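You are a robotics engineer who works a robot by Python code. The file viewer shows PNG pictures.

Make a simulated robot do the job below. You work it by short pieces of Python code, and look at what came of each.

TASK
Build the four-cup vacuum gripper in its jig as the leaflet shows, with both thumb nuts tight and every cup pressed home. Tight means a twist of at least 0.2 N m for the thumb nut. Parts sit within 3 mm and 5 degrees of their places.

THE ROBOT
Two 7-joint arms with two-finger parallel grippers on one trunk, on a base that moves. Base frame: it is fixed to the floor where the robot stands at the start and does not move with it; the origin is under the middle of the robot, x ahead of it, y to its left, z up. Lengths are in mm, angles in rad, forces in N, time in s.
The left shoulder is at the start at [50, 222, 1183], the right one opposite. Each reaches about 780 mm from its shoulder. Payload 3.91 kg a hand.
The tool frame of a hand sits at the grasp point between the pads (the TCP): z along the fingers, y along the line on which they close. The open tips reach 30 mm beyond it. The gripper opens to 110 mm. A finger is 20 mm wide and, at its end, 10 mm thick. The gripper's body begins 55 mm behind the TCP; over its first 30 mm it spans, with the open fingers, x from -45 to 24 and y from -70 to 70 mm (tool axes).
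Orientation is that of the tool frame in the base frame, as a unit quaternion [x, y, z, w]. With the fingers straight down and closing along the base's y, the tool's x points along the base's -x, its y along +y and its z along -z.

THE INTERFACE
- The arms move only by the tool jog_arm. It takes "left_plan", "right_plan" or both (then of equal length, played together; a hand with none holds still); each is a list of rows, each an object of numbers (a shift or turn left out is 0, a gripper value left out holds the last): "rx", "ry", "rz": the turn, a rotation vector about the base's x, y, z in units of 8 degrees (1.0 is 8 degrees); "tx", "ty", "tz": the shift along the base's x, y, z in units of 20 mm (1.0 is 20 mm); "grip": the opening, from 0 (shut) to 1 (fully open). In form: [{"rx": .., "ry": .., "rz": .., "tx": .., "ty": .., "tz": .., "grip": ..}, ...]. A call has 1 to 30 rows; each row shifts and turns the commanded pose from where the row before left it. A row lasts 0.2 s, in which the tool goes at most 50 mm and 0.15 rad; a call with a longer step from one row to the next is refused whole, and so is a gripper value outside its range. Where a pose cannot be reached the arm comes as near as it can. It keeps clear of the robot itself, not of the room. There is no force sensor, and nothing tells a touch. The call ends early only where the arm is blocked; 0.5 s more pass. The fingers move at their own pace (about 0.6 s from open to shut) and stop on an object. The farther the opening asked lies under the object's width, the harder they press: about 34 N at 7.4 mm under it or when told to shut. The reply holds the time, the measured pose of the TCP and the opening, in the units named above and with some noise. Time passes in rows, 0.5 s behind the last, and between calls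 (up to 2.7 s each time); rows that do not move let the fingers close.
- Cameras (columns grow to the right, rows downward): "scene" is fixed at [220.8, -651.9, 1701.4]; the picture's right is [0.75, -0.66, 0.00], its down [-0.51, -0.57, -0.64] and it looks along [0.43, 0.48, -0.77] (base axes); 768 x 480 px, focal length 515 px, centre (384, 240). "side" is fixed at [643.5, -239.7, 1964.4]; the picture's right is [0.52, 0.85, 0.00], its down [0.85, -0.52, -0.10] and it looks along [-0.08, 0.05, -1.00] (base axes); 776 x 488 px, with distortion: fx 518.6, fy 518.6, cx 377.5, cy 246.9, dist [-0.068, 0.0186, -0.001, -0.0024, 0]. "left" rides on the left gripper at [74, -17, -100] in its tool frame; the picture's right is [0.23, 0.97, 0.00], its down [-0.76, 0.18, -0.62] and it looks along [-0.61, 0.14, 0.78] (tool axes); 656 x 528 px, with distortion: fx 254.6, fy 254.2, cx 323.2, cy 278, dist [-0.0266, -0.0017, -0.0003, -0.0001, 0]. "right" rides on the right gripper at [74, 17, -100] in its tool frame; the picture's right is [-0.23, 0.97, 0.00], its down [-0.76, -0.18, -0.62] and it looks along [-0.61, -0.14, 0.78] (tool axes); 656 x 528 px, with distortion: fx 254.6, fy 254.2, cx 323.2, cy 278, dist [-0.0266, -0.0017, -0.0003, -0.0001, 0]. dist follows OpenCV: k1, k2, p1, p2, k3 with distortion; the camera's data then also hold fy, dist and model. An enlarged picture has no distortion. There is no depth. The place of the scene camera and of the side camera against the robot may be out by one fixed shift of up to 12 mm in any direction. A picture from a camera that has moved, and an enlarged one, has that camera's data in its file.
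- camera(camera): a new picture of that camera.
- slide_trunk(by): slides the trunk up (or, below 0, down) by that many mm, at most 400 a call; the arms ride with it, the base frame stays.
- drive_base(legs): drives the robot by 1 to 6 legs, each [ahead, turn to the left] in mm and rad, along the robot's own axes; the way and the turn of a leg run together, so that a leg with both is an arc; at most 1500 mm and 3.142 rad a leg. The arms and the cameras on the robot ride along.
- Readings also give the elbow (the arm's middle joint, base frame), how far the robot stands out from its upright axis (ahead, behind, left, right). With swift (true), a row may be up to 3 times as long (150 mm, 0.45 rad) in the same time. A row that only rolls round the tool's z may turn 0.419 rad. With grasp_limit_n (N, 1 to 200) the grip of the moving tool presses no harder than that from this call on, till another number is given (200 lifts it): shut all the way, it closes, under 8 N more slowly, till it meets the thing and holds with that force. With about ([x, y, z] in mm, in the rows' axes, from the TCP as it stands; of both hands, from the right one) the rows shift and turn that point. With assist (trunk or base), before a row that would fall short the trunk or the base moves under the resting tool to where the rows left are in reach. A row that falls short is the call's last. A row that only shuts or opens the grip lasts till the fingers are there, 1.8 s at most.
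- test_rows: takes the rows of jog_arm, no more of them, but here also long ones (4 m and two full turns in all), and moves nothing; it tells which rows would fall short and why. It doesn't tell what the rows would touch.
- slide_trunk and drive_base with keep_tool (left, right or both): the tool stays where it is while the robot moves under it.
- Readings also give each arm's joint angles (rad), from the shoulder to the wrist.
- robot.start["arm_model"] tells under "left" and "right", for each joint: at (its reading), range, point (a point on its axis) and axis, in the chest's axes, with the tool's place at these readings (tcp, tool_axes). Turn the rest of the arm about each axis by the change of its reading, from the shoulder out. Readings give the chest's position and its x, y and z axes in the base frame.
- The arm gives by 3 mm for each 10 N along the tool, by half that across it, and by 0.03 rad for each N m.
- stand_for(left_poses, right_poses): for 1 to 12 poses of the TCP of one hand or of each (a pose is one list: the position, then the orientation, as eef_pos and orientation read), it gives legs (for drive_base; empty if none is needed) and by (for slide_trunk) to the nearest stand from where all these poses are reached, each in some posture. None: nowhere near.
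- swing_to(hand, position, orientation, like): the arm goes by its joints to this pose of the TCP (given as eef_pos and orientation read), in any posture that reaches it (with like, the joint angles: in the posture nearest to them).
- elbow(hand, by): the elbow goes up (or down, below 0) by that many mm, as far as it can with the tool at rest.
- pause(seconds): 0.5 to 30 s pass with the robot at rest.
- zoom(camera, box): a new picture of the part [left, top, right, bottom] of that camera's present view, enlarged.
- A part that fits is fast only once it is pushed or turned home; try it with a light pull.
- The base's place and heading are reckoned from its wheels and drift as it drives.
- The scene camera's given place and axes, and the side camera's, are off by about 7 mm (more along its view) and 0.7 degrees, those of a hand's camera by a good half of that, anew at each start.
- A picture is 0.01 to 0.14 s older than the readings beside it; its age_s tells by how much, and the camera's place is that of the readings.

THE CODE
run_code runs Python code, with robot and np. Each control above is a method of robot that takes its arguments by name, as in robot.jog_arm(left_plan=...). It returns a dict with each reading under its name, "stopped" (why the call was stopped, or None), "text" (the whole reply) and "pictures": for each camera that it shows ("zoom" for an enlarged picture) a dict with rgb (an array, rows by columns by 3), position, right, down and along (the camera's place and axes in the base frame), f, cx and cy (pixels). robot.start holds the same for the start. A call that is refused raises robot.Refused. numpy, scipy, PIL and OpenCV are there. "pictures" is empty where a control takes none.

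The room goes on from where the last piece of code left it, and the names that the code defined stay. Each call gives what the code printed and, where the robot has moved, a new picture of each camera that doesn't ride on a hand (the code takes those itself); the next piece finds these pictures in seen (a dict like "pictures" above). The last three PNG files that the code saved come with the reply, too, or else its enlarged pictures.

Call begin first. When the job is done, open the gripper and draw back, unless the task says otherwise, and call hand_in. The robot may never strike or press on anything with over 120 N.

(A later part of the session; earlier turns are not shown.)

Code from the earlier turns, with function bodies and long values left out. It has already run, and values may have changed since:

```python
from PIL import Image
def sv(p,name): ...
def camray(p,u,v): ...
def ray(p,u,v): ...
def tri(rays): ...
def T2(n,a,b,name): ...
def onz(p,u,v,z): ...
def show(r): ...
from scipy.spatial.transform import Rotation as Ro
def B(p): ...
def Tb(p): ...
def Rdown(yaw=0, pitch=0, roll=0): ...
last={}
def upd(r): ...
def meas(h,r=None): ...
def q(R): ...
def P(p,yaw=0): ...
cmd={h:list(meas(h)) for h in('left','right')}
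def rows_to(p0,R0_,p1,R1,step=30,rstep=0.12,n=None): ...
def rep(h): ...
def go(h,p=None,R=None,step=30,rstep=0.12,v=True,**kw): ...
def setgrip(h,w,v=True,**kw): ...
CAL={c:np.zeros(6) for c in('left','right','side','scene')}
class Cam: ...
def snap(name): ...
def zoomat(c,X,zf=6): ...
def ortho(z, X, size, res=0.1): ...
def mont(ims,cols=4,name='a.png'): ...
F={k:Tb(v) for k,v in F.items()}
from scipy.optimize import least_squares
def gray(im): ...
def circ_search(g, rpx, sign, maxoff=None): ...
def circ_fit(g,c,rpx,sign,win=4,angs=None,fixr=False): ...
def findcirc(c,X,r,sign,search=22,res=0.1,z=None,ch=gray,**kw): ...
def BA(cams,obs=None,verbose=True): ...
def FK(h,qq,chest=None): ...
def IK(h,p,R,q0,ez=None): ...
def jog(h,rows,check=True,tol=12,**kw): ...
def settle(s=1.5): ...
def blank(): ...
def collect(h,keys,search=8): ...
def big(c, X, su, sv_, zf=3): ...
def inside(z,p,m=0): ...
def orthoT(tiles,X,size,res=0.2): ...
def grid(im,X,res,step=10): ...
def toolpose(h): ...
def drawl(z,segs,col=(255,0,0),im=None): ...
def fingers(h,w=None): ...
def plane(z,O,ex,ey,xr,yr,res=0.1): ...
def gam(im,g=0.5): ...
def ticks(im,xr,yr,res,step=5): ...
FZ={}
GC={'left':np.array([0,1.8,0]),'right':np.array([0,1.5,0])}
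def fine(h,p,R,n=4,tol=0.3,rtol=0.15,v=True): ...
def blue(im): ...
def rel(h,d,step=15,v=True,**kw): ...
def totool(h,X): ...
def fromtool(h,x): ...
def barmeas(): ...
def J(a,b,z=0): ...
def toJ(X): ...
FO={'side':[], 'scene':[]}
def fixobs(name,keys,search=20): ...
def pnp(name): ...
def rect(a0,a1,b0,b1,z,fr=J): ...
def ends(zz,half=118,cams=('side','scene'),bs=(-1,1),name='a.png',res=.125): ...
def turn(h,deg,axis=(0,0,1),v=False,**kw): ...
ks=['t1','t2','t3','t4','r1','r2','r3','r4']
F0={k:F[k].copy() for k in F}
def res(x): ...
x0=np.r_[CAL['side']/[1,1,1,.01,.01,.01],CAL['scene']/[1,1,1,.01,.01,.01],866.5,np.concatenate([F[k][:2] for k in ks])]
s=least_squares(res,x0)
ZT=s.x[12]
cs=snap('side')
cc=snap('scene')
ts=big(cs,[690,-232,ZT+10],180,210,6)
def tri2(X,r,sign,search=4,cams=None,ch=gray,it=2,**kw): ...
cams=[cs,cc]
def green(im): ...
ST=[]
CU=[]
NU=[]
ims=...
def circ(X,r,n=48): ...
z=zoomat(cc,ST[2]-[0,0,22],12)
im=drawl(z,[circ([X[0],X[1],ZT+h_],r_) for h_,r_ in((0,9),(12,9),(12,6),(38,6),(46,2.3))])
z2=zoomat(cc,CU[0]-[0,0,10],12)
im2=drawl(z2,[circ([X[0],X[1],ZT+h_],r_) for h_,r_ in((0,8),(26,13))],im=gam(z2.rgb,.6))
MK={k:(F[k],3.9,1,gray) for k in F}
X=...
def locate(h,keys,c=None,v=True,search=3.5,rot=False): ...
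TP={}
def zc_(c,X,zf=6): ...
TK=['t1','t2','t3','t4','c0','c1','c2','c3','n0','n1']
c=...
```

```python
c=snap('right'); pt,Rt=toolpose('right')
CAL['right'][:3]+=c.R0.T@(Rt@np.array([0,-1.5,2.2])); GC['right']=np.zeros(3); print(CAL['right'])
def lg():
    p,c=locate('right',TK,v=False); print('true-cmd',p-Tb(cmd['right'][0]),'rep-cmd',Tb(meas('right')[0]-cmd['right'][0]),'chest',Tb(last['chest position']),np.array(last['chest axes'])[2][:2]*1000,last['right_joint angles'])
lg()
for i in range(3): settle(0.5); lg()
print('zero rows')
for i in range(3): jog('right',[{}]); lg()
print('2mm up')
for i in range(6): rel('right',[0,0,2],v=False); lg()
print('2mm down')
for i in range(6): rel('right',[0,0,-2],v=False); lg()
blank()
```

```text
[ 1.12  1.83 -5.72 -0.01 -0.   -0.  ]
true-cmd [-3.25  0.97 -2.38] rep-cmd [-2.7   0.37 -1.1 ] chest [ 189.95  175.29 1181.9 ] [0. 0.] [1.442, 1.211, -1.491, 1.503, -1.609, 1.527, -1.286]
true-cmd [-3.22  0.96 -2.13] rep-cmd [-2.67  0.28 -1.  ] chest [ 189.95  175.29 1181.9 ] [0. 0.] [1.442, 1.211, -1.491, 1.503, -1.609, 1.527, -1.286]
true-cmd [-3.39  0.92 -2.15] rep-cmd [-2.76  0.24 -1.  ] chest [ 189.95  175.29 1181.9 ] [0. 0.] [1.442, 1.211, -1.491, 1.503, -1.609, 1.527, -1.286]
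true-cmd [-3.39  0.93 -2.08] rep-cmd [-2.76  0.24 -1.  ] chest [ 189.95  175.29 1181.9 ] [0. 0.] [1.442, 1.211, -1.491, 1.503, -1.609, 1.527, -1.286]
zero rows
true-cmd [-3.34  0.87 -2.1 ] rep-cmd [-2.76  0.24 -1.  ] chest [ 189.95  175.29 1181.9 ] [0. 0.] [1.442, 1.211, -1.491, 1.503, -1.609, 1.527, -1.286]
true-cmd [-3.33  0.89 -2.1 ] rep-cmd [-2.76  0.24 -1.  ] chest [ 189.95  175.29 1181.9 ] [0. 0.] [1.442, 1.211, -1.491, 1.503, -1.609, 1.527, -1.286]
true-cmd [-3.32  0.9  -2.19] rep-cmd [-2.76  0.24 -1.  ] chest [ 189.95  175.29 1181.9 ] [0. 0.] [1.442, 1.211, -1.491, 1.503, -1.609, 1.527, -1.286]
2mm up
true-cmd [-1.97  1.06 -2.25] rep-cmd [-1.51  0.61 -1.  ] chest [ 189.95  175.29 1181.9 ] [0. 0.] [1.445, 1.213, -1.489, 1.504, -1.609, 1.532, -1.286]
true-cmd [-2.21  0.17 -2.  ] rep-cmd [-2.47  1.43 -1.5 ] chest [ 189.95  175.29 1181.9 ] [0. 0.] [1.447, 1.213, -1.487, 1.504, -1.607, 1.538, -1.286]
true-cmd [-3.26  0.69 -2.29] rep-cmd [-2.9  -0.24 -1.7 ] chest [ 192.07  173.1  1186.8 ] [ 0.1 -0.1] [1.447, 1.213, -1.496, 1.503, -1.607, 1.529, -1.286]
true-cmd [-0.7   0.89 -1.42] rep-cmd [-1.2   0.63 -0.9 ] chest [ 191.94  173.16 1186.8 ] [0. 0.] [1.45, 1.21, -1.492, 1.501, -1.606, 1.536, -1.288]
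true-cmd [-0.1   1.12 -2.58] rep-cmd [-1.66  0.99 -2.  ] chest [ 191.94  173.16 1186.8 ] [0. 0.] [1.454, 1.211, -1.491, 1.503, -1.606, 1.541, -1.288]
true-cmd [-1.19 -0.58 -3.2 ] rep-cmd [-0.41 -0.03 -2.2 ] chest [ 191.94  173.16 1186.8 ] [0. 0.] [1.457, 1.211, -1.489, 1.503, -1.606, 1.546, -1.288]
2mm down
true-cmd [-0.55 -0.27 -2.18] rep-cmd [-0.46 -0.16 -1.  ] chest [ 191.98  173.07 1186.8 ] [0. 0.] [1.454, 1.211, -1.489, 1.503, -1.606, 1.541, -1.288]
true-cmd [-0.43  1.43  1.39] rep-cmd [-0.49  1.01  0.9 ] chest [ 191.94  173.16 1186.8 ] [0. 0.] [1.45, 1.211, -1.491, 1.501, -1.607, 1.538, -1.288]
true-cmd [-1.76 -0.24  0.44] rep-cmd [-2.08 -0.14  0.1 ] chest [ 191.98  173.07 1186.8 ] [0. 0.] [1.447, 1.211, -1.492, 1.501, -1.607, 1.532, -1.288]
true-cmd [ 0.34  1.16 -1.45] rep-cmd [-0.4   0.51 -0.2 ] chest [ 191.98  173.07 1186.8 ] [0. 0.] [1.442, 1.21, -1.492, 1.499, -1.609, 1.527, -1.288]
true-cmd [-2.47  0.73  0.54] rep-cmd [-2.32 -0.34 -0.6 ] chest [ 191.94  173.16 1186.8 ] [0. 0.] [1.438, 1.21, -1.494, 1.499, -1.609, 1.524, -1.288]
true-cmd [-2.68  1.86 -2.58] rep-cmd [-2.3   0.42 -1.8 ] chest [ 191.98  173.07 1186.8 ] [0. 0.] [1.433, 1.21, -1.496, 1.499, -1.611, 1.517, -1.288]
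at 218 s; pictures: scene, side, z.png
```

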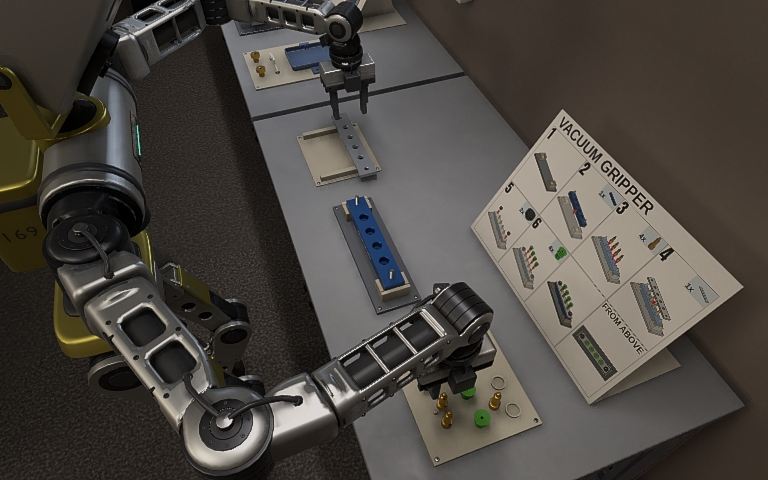

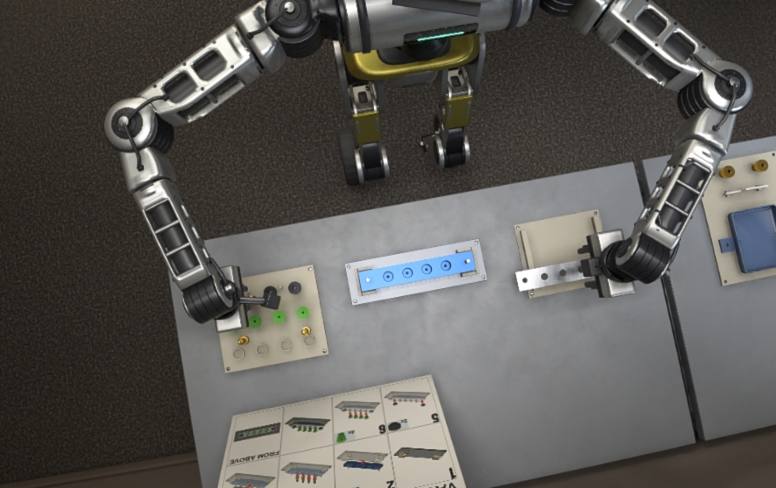

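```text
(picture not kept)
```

```python
def servo(h,tgt,keys,tol=0.7,ztol=1.5,n=10,gain=0.7,off=(0,0,0),v=True,zgain=None):
    tgt=np.array(tgt,float)
    for i in range(n):
        p,c=locate(h,keys,v=False)
        if p is None: raise RuntimeError('no marks')
        p=p+TP[h][1]@np.array(off,float); e=tgt-p
        if np.hypot(*e[:2])<tol and abs(e[2])<ztol: break
        if np.linalg.norm(e)>8: raise RuntimeError('far %s'%e)
        d=e*gain
        if zgain is not None: d[2]=e[2]*zgain
        if i<n-1: rel(h,d,v=False); settle(0.5)
    if v: print('servo err',-e,'tries',i,'tilt',np.degrees(TP[h][1][:2,2]))
    return c
def stemmodel(X,ax=(0,0,1)):
    return [circ([X[0],X[1],X[2]+h_],r_) for h_,r_ in((0,9),(14,9),(39,6),(48,2.2))]
X=ST[1]
servo('right',[X[0],X[1],958],TK,tol=1.0)
rel('right',[0,0,-40],10); settle(.5)
c=servo('right',[X[0],X[1],918],TK,tol=0.8)
z=zc_(c,[X[0],X[1],ZT+22],4); sv({'rgb':drawl(z,stemmodel([X[0],X[1],ZT]))},'a.png')
```

```text
servo err [-0.42  0.52  0.87] tries 8 tilt [0.03 0.4 ]
right T[ 641.85 -259.69  918.2 ] err[-1.77 -0.51 -1.14] rerr[ 0.22  0.12 -0.22] w=25.7 q=[1.342, 1.182, -1.518, 1.459, -1.635, 1.403, -1.297] t=226.6
servo err [0.19 0.51 0.76] tries 5 tilt [0.01 0.41]
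at 232 s; pictures: scene, side, a.png
```

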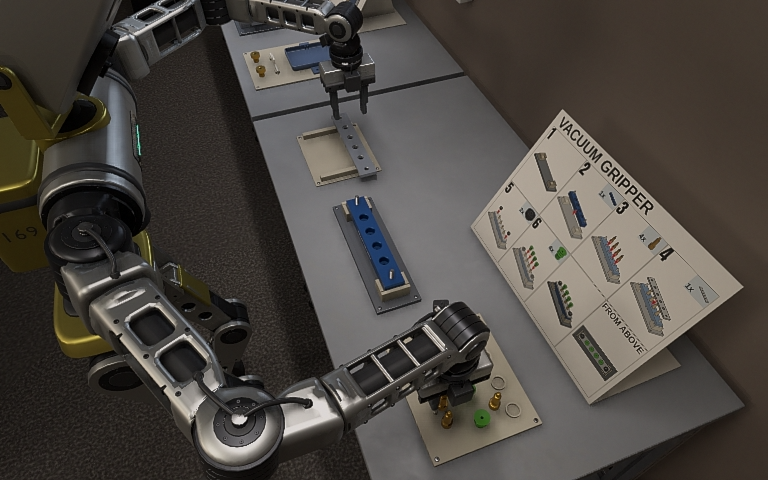

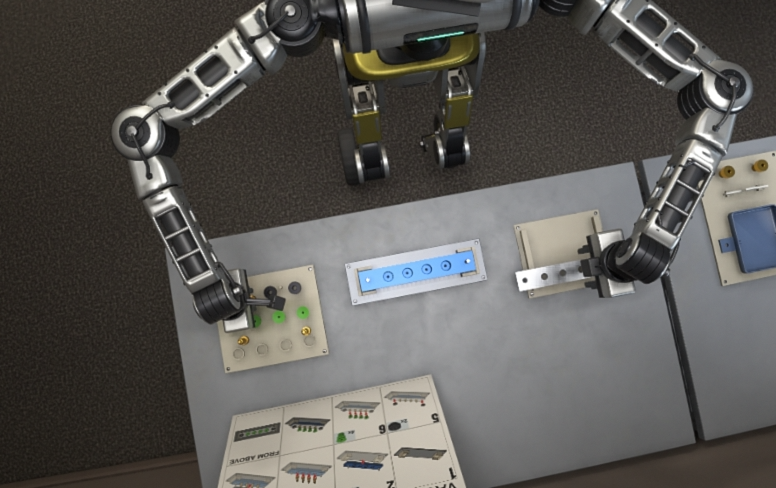

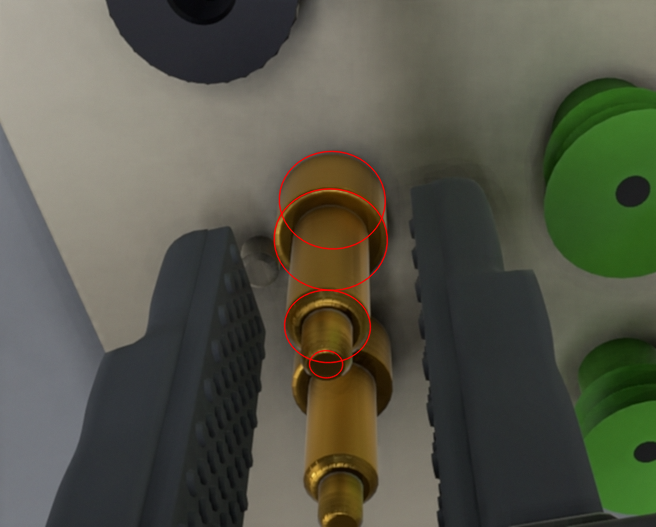

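```python
def intool(h,X): p,R=TP[h][:2]; return (np.array(X)-p)@R
def outtool(h,x): p,R=TP[h][:2]; return p+R@np.array(x,float)
# marks on the jig
ZB=36.0
cams=[snap('side')]
BO=[]
for b in(-60,-20,20,60):
    o=findcirc(cams[0],J(0,b,ZB),10.5,1,2,ch=blue); print(toJ(o['X']),o['r'],o['fr']); BO.append(o['X'])
setgrip('right',0); settle(.5); p,c=locate('right',TK)
HELD=intool('right',[X[0],X[1],ZT]); HELD[1]=0; print(HELD)
def heldpic(c,model,zf=4,dz=22):
    p,R=TP['right'][:2]; b=outtool('right',HELD); z=zc_(c,b+[0,0,dz],zf); return drawl(z,model(b))
i1=heldpic(c,stemmodel)
rel('right',[0,0,10],5,v=False); rel('right',[0,0,72],20,v=False)
go('right',BO[0]*[1,1,0]+[0,0,1000],step=25); settle(1)
JK=['j1','j2','j3','j4']
p,c=locate('right',JK); i2=heldpic(c,stemmodel); mont([i1,i2,c.rgb],3)
```

```text
[  0.05 -60.3   36.  ] 10.46066577653869 1.0
[  0.07 -20.3   36.  ] 10.455588388160493 1.0
[-0.01 19.62 36.  ] 10.456317125731687 1.0
[-0.08 59.58 36.  ] 10.468169397368584 1.0
right T[ 643.26 -258.62  919.  ] err[-1.84  0.94 -1.42] rerr[ 0.25 -0.04 -0.22] w=10.4 q=[1.344, 1.18, -1.517, 1.456, -1.635, 1.407, -1.299] t=232.4
loc ['t4', 'c0', 'c1', 'c2', 'n0', 'n1'] TCP [ 643.51 -258.83  918.75] corr [ 0.34 -0.17 -0.25] [ 0.15  0.03 -0.02] true-cmd [-1.59  0.73 -1.67] res 0.1
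[-0.85  0.   50.95]
right T[648.15  28.45 998.7 ] err[-2.    0.04 -1.3 ] rerr[ 0.16  0.03 -0.22] w=10.4 q=[1.487, 0.637, -1.471, 1.7, -1.628, 1.628, -0.518] t=237.9
loc ['j2'] TCP [ 648.89   28.06 1000.47] corr [ 1.15 -0.87  0.17] [-0.03 -0.02  0.01] true-cmd [-1.25 -0.34  0.47] res 0.0
at 239 s; pictures: scene, side, a.png
```

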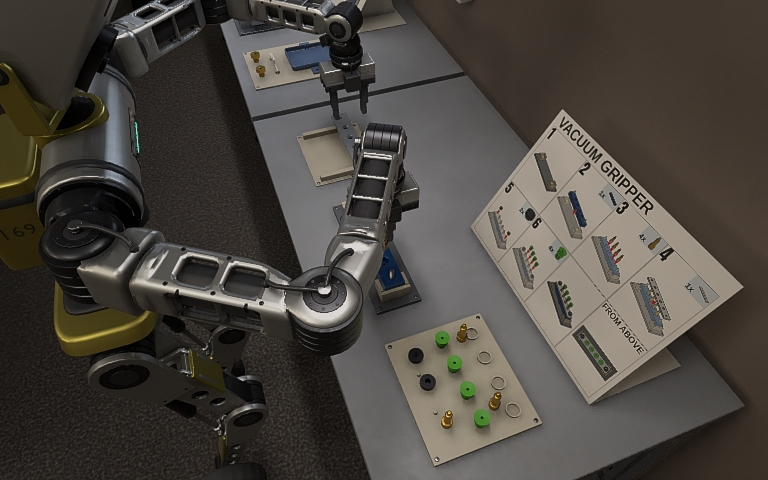

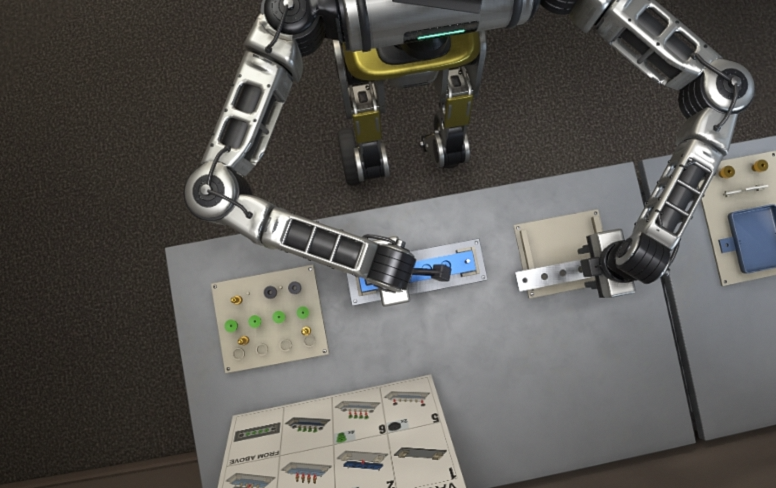

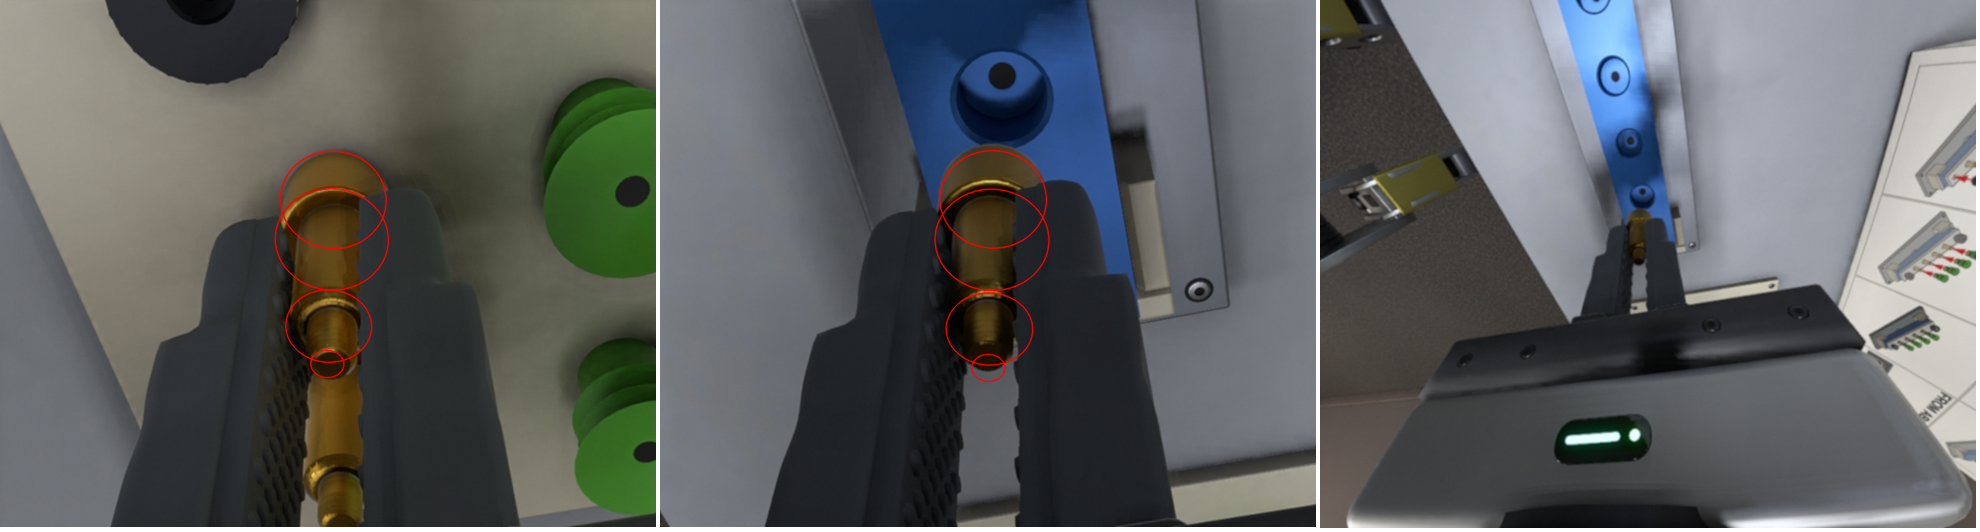

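```python
MOUNT={}
for h in('left','right'):
    ps=[];Rs=[]
    for i in range(5):
        settle(.5); c=snap(h); pt,Rt=toolpose(h); ps.append((c.p0-pt)@Rt); Rs.append(Rt.T@c.R0)
    print(h,np.array(ps)); MOUNT[h]=(np.median(ps,0),Ro.from_matrix(Rs).mean().as_matrix()); print(MOUNT[h][1].T.round(4))
blank()
```

```text
left [[ 73.97 -17.29 -98.41]
 [ 74.01 -17.19 -98.41]
 [ 74.1  -17.23 -98.41]
 [ 74.1  -17.23 -98.41]
 [ 74.1  -17.23 -98.41]]
[[ 0.23  0.97 -0.  ]
 [-0.76  0.18 -0.62]
 [-0.61  0.14  0.78]]
right [[ 73.48  18.61 -98.96]
 [ 73.48  18.61 -98.96]
 [ 73.48  18.61 -98.96]
 [ 73.48  18.61 -98.96]
 [ 73.48  18.61 -98.96]]
[[-0.23  0.97  0.  ]
 [-0.76 -0.17 -0.62]
 [-0.61 -0.14  0.78]]
at 244 s; pictures: scene, side, z.png
```

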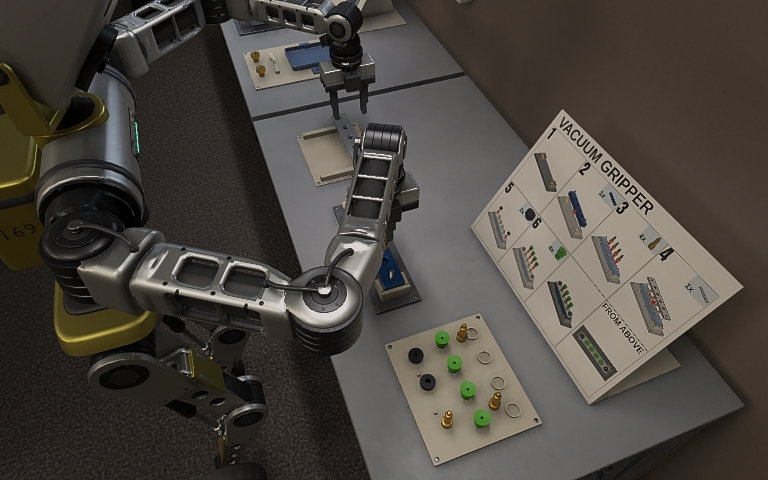

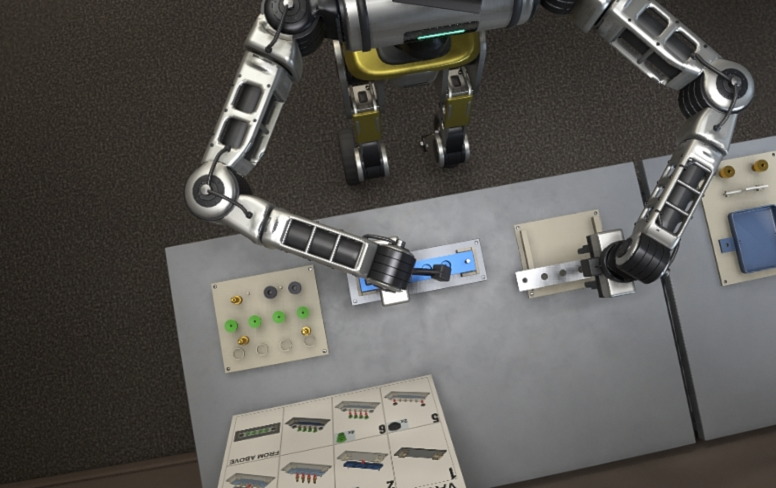

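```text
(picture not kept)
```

```python
def mountR(sg):
    al=np.array([-0.6076,-0.1404*sg,0.782]); ri=np.array([-0.2252*sg,0.9743,0]); al/=np.linalg.norm(al); ri-=al*(ri@al); ri/=np.linalg.norm(ri)
    return np.stack([ri,np.cross(al,ri),al],1)
for h,sg in(('right',1),('left',-1)):
    print(np.degrees(Ro.from_matrix(MOUNT[h][1]@mountR(sg).T).as_rotvec()))
    MOUNT[h]=(np.array([74,17.*sg,-100]),mountR(sg))
def camtool(c):
    m,M=MOUNT[c.name]; Rt=c.R0@M.T; return c.p0-Rt@m,Rt
def fview():
    ims=[]
    for h in('left','right'):
        z=FZ[h][0]; p,R=camtool(z)
        im=gam(plane(z,p+R@[10,0,0],R[:,1],R[:,2],(-25,25),(10,35)),0.45); im[:,250]=(255,0,0); im[200]=(255,0,0)
        ims.append(ticks(im,(-25,25),(10,35),.1))
    return ims
a=fview()
old=CAL['right'].copy(); CAL['right'][:3]-=MOUNT['right'][1].T@np.array([0,-1.5,2.2]); b=fview(); CAL['right']=old
mont(a+b,2)
```

```text
[ 0.14 -0.03 -0.01]
[ 0.    0.06 -0.04]
at 244 s; pictures: a.png
```

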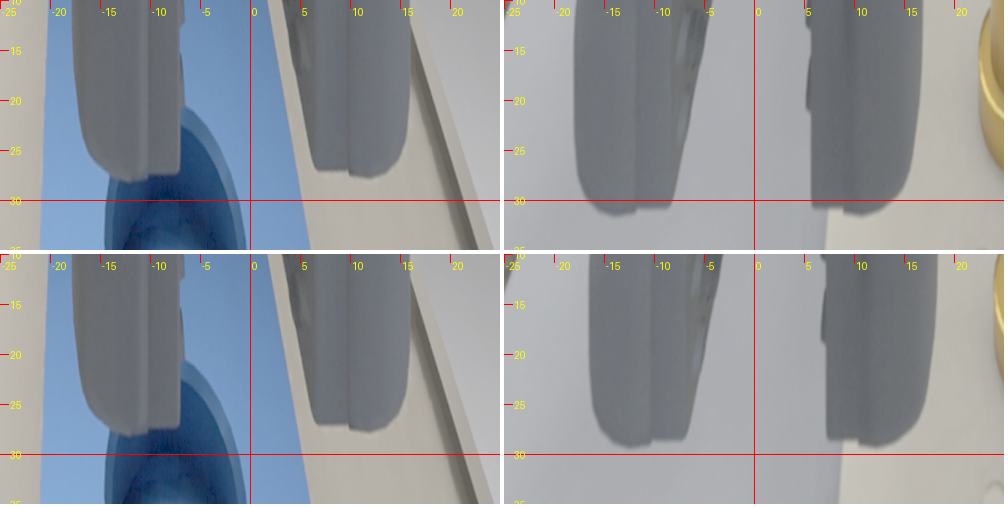

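```python
CAL['right'][:3]-=MOUNT['right'][1].T@np.array([0,-1.4,1.5]); GC['left']=np.array([0,-0.2,0])
def locate(h,keys,c=None,v=True,search=3.5):
    c=c or snap(h); ob=[]
    for k in keys:
        X,r,sg,ch=MK[k]; p,R=c.pose()
        if ((X-p)@R)[2]<50 or np.linalg.norm(X-p)>330: continue
        u,v_=c.proj(X)
        if not(12<u<644 and 8<v_<335): continue
        o=findcirc(c,X,r,sg,search,ch=ch)
        if o and o['s']>0.4 and o['fr']>0.7 and abs(o['r']-r)<0.06*r+.05: o['k']=k; ob.append(o)
    if not ob: print('no marks'); return None,c
    p0=c.pose()[0]
    def res(x):
        out=[]
        for o in ob:
            p,d=o['cam'].ray(*o['px']); d=Ro.from_rotvec(x[3:]*.01).apply(d); out+=list(np.cross(MK[o['k']][0]-p-x[:3],d)/0.1)
        return np.r_[out,x[:3]/[1.5,1.5,0.8],x[3:]/0.2]
    s=least_squares(res,np.zeros(6),loss='soft_l1',f_scale=2); x=s.x
    dR=Ro.from_rotvec(x[3:]*.01).as_matrix()
    c2=Cam.__new__(Cam); c2.__dict__=dict(c.__dict__); c2.p0=p0+x[:3]+dR@(c.p0-p0); c2.R0=dR@c.R0
    pt=camtool(c)[0]; pt2,Rt2=camtool(c2); TP[h]=(pt2,Rt2,c2.p0,c2.R0); TP[h+'k']=[o['k'] for o in ob]
    if v: print('loc',[o['k'] for o in ob],'TCP',pt2,'corr',pt2-pt,np.degrees(x[3:]*.01),'true-cmd',pt2-Tb(cmd[h][0]),'res',(np.abs(s.fun[:-6]).max()*.1).round(2))
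    return pt2,c2
# depth of the bore bottoms: triangulate side camera with hand camera
cs=snap('side'); c=snap('right')
for i in range(4): MK['b%d'%i]=(BO[i],10.46,1,blue)
p,c=locate('right',JK+['b0','b1','b2','b3'])
for i in range(4):
    o=findcirc(cs,BO[i]-[0,0,14],3,1,3,ch=blue); z=zc_(c,BO[i]-[0,0,14]); 
    o2=findcirc(c,BO[i]-[0,0,14],3,1,3,ch=blue,z=z)
    print(toJ(o['X']),o['r'],toJ(o2['X']),o2['r'],toJ(tri([o['cam'].ray(*o['px']),o2['cam'].ray(*o2['px'])])[0]))
    MK['d%d'%i]=(BO[i]-[0,0,14],3.0,1,blue)
HELD=np.array([-0.5,0,51.]); sv({'rgb':heldpic(c,stemmodel,6)},'a.png')
```

```text
loc ['j2', 'b0', 'b2'] TCP [648.93  28.33 999.65] corr [-0.23  0.06  0.41] [0.03 0.02 0.  ] true-cmd [-1.21 -0.07 -0.35] res 0.06
[ -2.41 -61.44  22.  ] 2.950120881873831 [  0.06 -60.42  22.  ] 2.9417210287345363 [ -1.4  -61.51  18.56]
[  2.75 -18.56  22.  ] 3.100014839315648 [  0.02 -20.38  22.  ] 2.960881925655763 [  2.01 -18.95  32.1 ]
[ 0.35 19.56 22.  ] 3.267268779677477 [-0.05 19.56 22.  ] 2.9470393194815845 [ 0.3  19.41 24.4 ]
Traceback (most recent call last):
  File "code38", line 30, in <module>
    o=findcirc(cs,BO[i]-[0,0,14],3,1,3,ch=blue); z=zc_(c,BO[i]-[0,0,14]);
                                                   ~~~^^^^^^^^^^^^^^^^^^
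  File "code32", line 31, in zc_
    z=zoomat(c,X,zf); z.p0=c.p0; z.R0=c.R0; return z
                      ^^^^
AttributeError: 'NoneType' object has no attribute 'p0' and no __dict__ for setting new attributes
at 244 s; pictures: 1196_zoom.png, 1197_zoom.png, 1198_zoom.png
```

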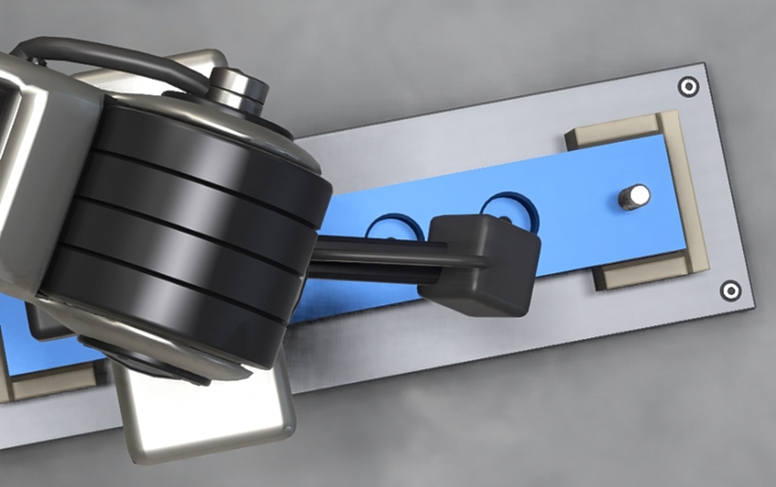

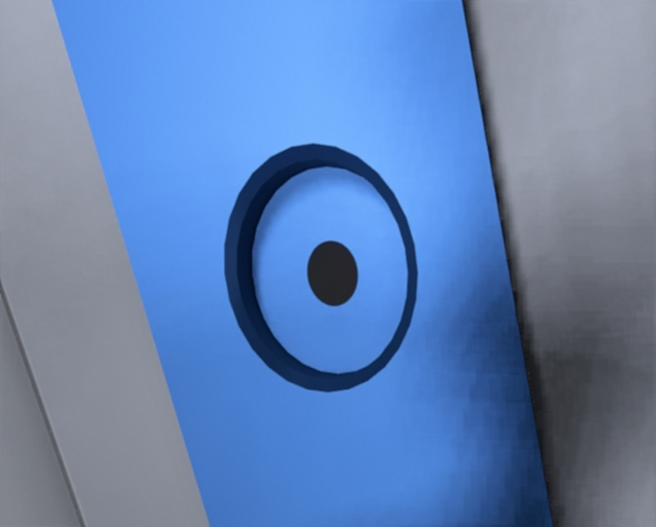

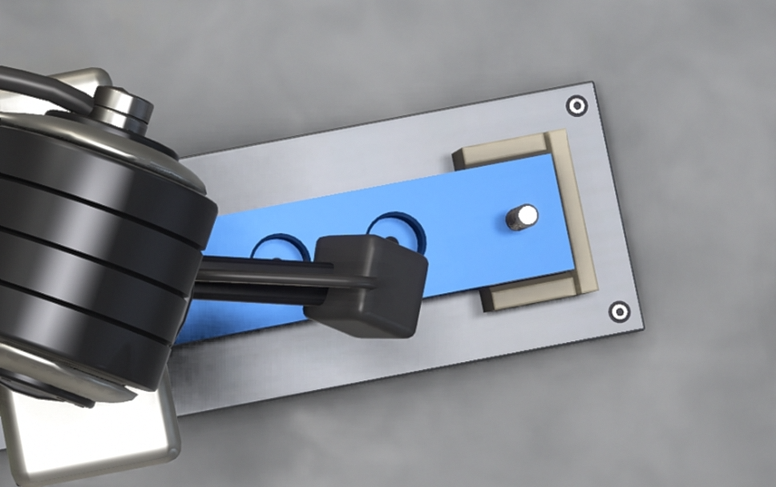

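```python
for i in range(4): MK['d%d'%i]=(BO[i]-[0,0,14],2.95,1,blue)
JK=['j1','j2','j3','j4','b0','b1','b2','b3','d0','d1','d2','d3']
HELD=np.array([-0.5,0,51.]); i1=heldpic(c,stemmodel,6)
rel('right',[1,0,-36],12,v=False); settle(.5)
c=servo('right',BO[0]+[0,0,4],JK,off=HELD,tol=0.5); print(TP['rightk'])
i2=drawl(zc_(c,BO[0]+[0,0,12],6),stemmodel(outtool('right',HELD))+[circ(BO[0],10.46)])
mont([i1,i2],2)
```

```text
servo err [0.46 0.11 0.62] tries 1 tilt [-0.2   0.29]
['j2', 'b2', 'd1', 'd2']
at 247 s; pictures: scene, side, a.png
```

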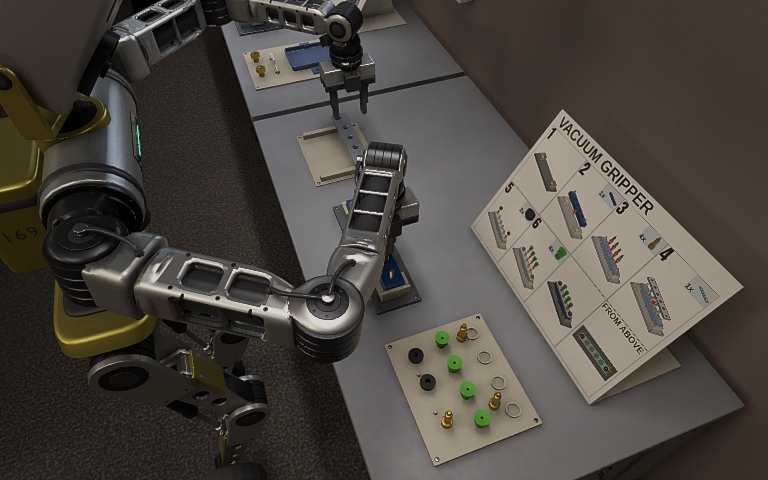

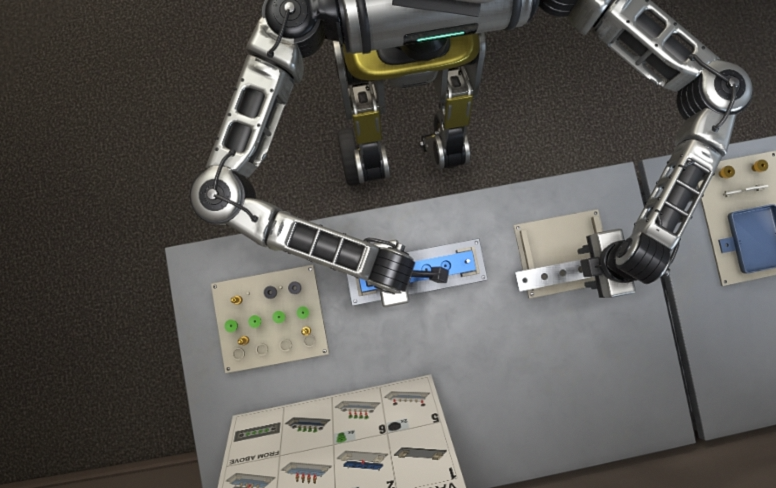

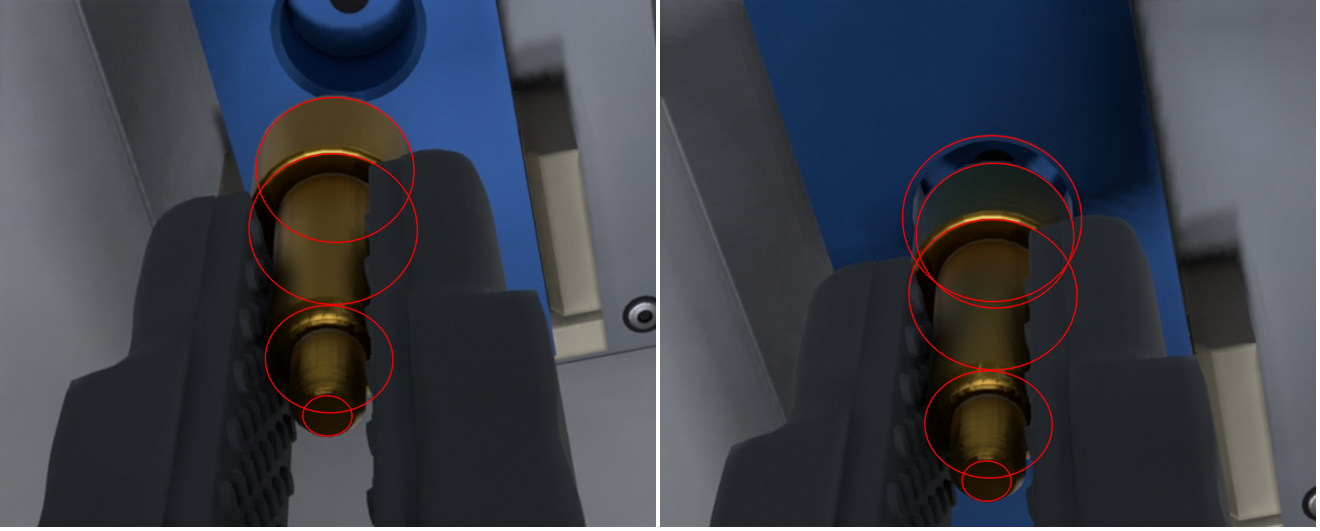

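```python
def descend(h,keys,off,tgt,steps,lagmax=2.5,gain=0.5):
    tgt=np.array(tgt,float); p,c=locate(h,keys,v=False); b=p+TP[h][1]@off; z0=b[2]; tot=0
    for s in steps:
        e=(tgt-b)*[gain,gain,0]
        rel(h,e+[0,0,-s],2,v=False); settle(.5); tot+=s
        p,c=locate(h,keys,v=False); b=p+TP[h][1]@off; lag=b[2]-(z0-tot)
        print('  off',b-tgt,'lag',round(lag,2),'w',last[h+'_grip_width'],len(TP[h+'k']))
        if lag>lagmax: return False,c
    return True,c
ok,c=descend('right',JK,HELD,BO[0]-[0,0,14],[4,3,3,4,3]); print(ok)
sv({'rgb':drawl(zc_(c,BO[0]+[0,0,5],6),stemmodel(outtool('right',HELD))+[circ(BO[0],10.46)])},'a.png')
```

```text
off [-0.02  0.35 14.24] lag -0.38 w 10.4 4
  off [ 0.26  0.23 11.55] lag -0.07 w 10.4 4
  off [ 0.08 -0.54  8.  ] lag -0.62 w 10.4 4
  off [ 0.03 -0.55  3.96] lag -0.66 w 10.4 4
  off [-0.05 -0.56  0.79] lag -0.83 w 10.4 4
True
at 254 s; pictures: scene, side, a.png
```

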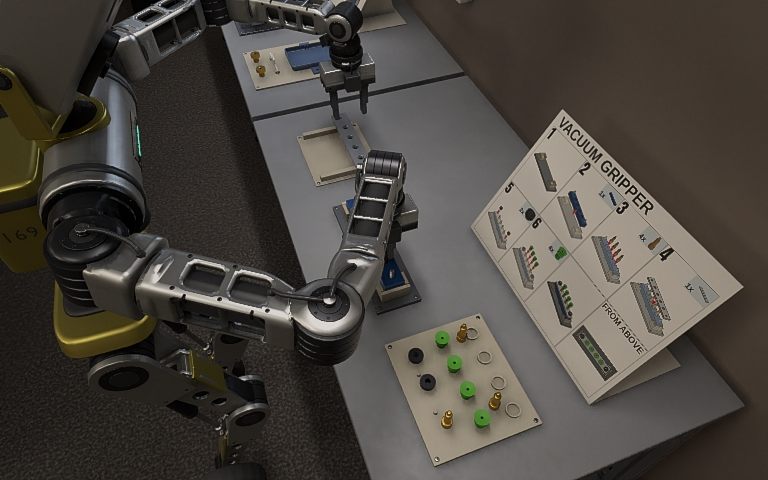

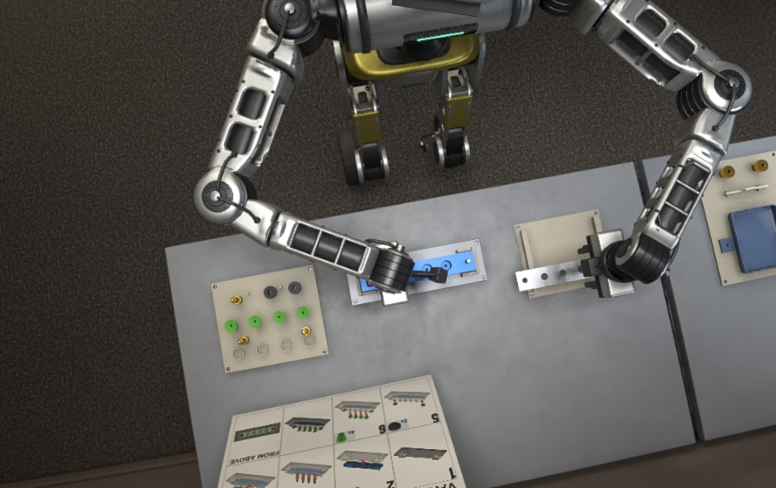

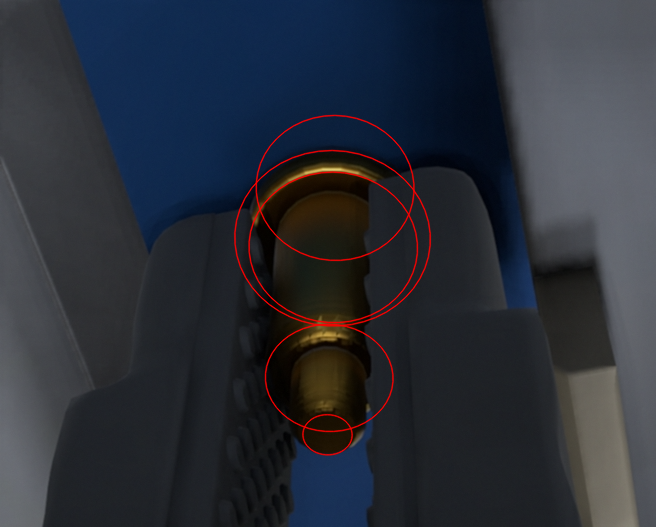

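```python
def finish_stem(i):
    ok,c=descend('right',JK,HELD,BO[i]-[0,0,14],[2.5],gain=0)
    setgrip('right',26,v=False); rel('right',[0,0,8],4,v=False); rel('right',[0,0,52],15,v=False); settle(.5)
    p,c=locate('right',JK,v=False)
    return drawl(zc_(c,BO[i]+[0,0,12],6),stemmodel(BO[i]-[0,0,14])[1:])
def pick_stem(X,yaw=-90,keys=None):
    global HELD
    keys=keys or TK
    go('right',[X[0],X[1],1000],Rdown(yaw),step=30,v=False)
    go('right',[X[0]+1,X[1],960],step=15,v=False); settle(.5)
    servo('right',[X[0],X[1],958],keys,tol=1.0)
    rel('right',[0,0,-40],10,v=False); settle(.5)
    c=servo('right',[X[0],X[1],918],keys,tol=0.7,ztol=1.2)
    i0=drawl(zc_(c,[X[0],X[1],ZT+22],6),stemmodel([X[0],X[1],ZT]))
    setgrip('right',0,v=False); settle(.5); p,c=locate('right',keys,v=False)
    HELD=intool('right',[X[0],X[1],ZT]); print('held',HELD,last['right_grip_width']); HELD[1]=0
    rel('right',[0,0,10],5,v=False); rel('right',[0,0,80],20,v=False)
    return i0
def hover_stem(i):
    go('right',BO[i]*[1,1,0]+[1,0,1005],Rdown(-90),step=25,v=False)
    rel('right',[0,0,-40],12,v=False); settle(.5)
    c=servo('right',BO[i]+[0,0,4],JK,off=HELD,tol=0.5); print(TP['rightk'])
    return drawl(zc_(c,BO[i]+[0,0,12],6),stemmodel(outtool('right',HELD))+[circ(BO[i],10.46)])
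i1=finish_stem(0)
i2=pick_stem(ST[0]); i3=hover_stem(1); mont([i1,i2,i3],3)
```

```text
off [ 0.02 -0.58 -1.44] lag 0.27 w 10.4 4
servo err [-0.07  0.11 -0.29] tries 0 tilt [-0.16  0.17]
servo err [-0.13 -0.35  0.19] tries 0 tilt [-0.17  0.26]
held [ 0.22  0.25 50.43] 10.5
servo err [0.39 0.22 0.63] tries 1 tilt [-0.18  0.35]
['j2', 'b3', 'd2', 'd3']
at 273 s; pictures: scene, side, a.png
```

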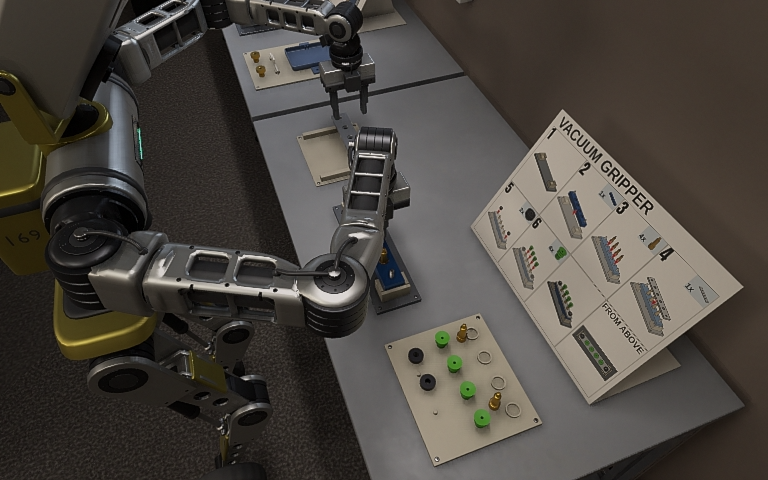

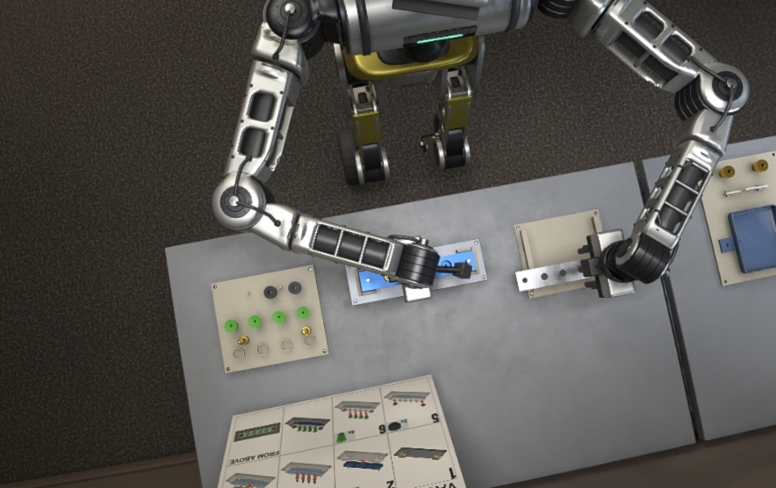

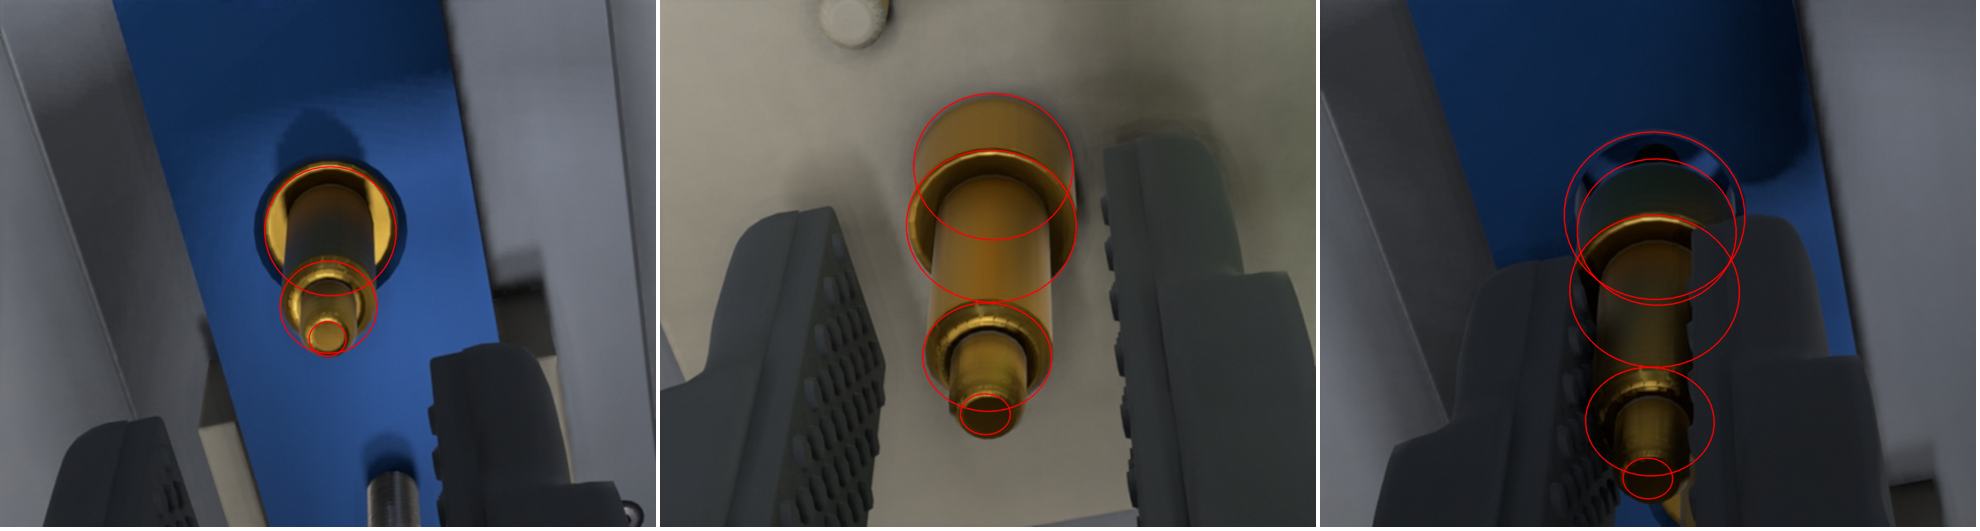

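```python
ok,c=descend('right',JK,HELD,BO[1]-[0,0,14],[4,3,3,4,3.5]); assert ok
i1=finish_stem(1)
i2=pick_stem(ST[2],-15); i3=hover_stem(2); mont([i1,i2,i3],3)
```

```text
off [ 0.49  0.2  14.71] lag 0.08 w 10.5 4
  off [ 0.43 -0.25 11.95] lag 0.33 w 10.5 4
  off [-0.48  0.2   8.95] lag 0.33 w 10.5 3
  off [-0.33  0.23  5.13] lag 0.51 w 10.5 3
  off [0.31 0.05 2.67] lag 1.54 w 10.5 3
  off [ 0.26  0.01 -0.07] lag -0.24 w 10.5 3
servo err [ 0.09 -0.73  0.17] tries 1 tilt [-0.41  0.05]
servo err [ 0.28 -0.21 -0.29] tries 0 tilt [-0.39  0.02]
held [ 0.09  0.26 50.17] 10.2
servo err [-0.38 -0.06  1.08] tries 2 tilt [ 0.06 -0.15]
['j3', 'd3']
at 302 s; pictures: scene, side, a.png
```

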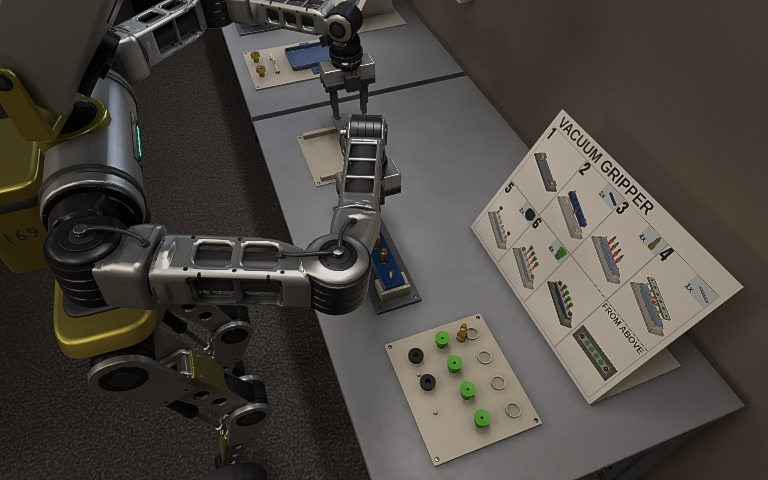

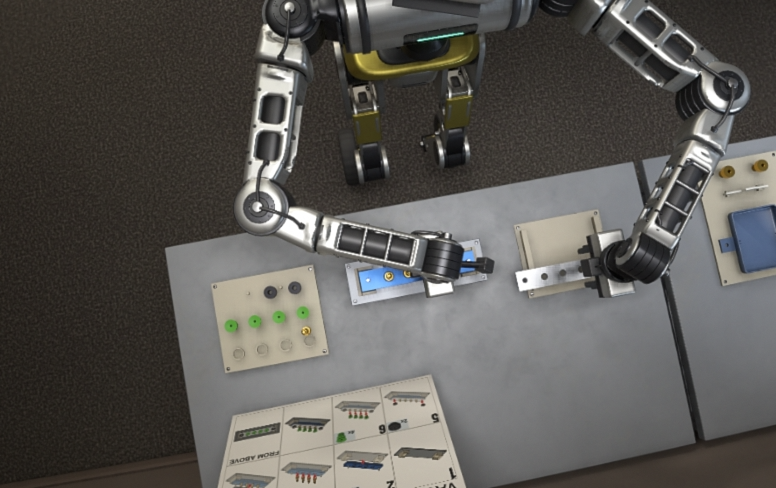

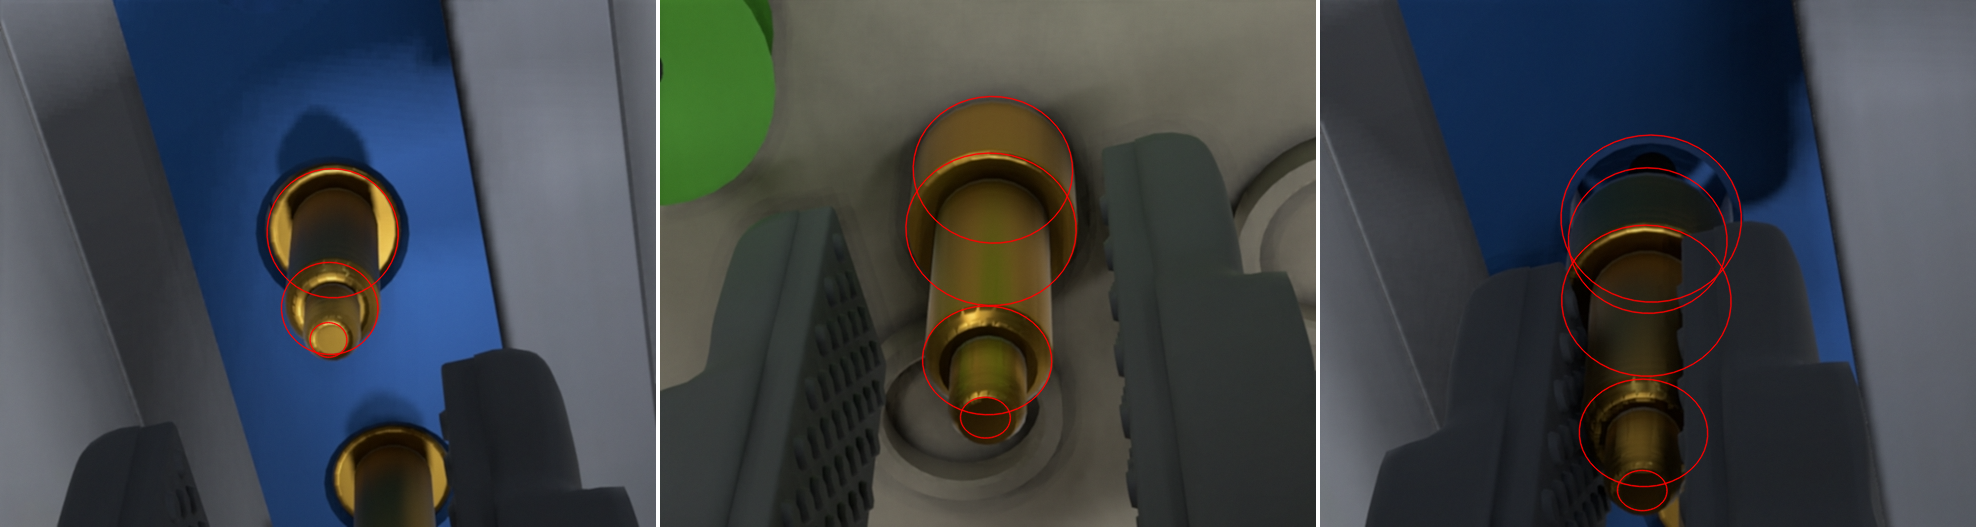

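```python
ok,c=descend('right',JK,HELD,BO[2]-[0,0,14],[4.5,3,3,4,3]); assert ok
i1=finish_stem(2)
i2=pick_stem(ST[3],-5); i3=hover_stem(3); mont([i1,i2,i3],3)
```

```text
off [ 0.43  0.06 13.46] lag -1.12 w 10.2 2
  off [ 0.32  0.15 11.03] lag -0.55 w 10.2 2
  off [0.32 0.17 7.64] lag -0.93 w 10.2 2
  off [0.24 0.1  3.93] lag -0.65 w 10.2 2
  off [-0.07  0.03  1.46] lag -0.11 w 10.2 2
  off [-0.01  0.04  1.4 ] lag 2.44 w 10.2 2
servo err [ 0.55 -0.37 -0.91] tries 1 tilt [-0.42  0.27]
servo err [ 0.4  -0.16  0.26] tries 0 tilt [-0.26  0.38]
held [ 0.08 -0.15 50.31] 10.7
servo err [0.2  0.39 0.14] tries 3 tilt [-0.08  0.42]
['j3', 'j4']
at 330 s; pictures: scene, side, a.png
```

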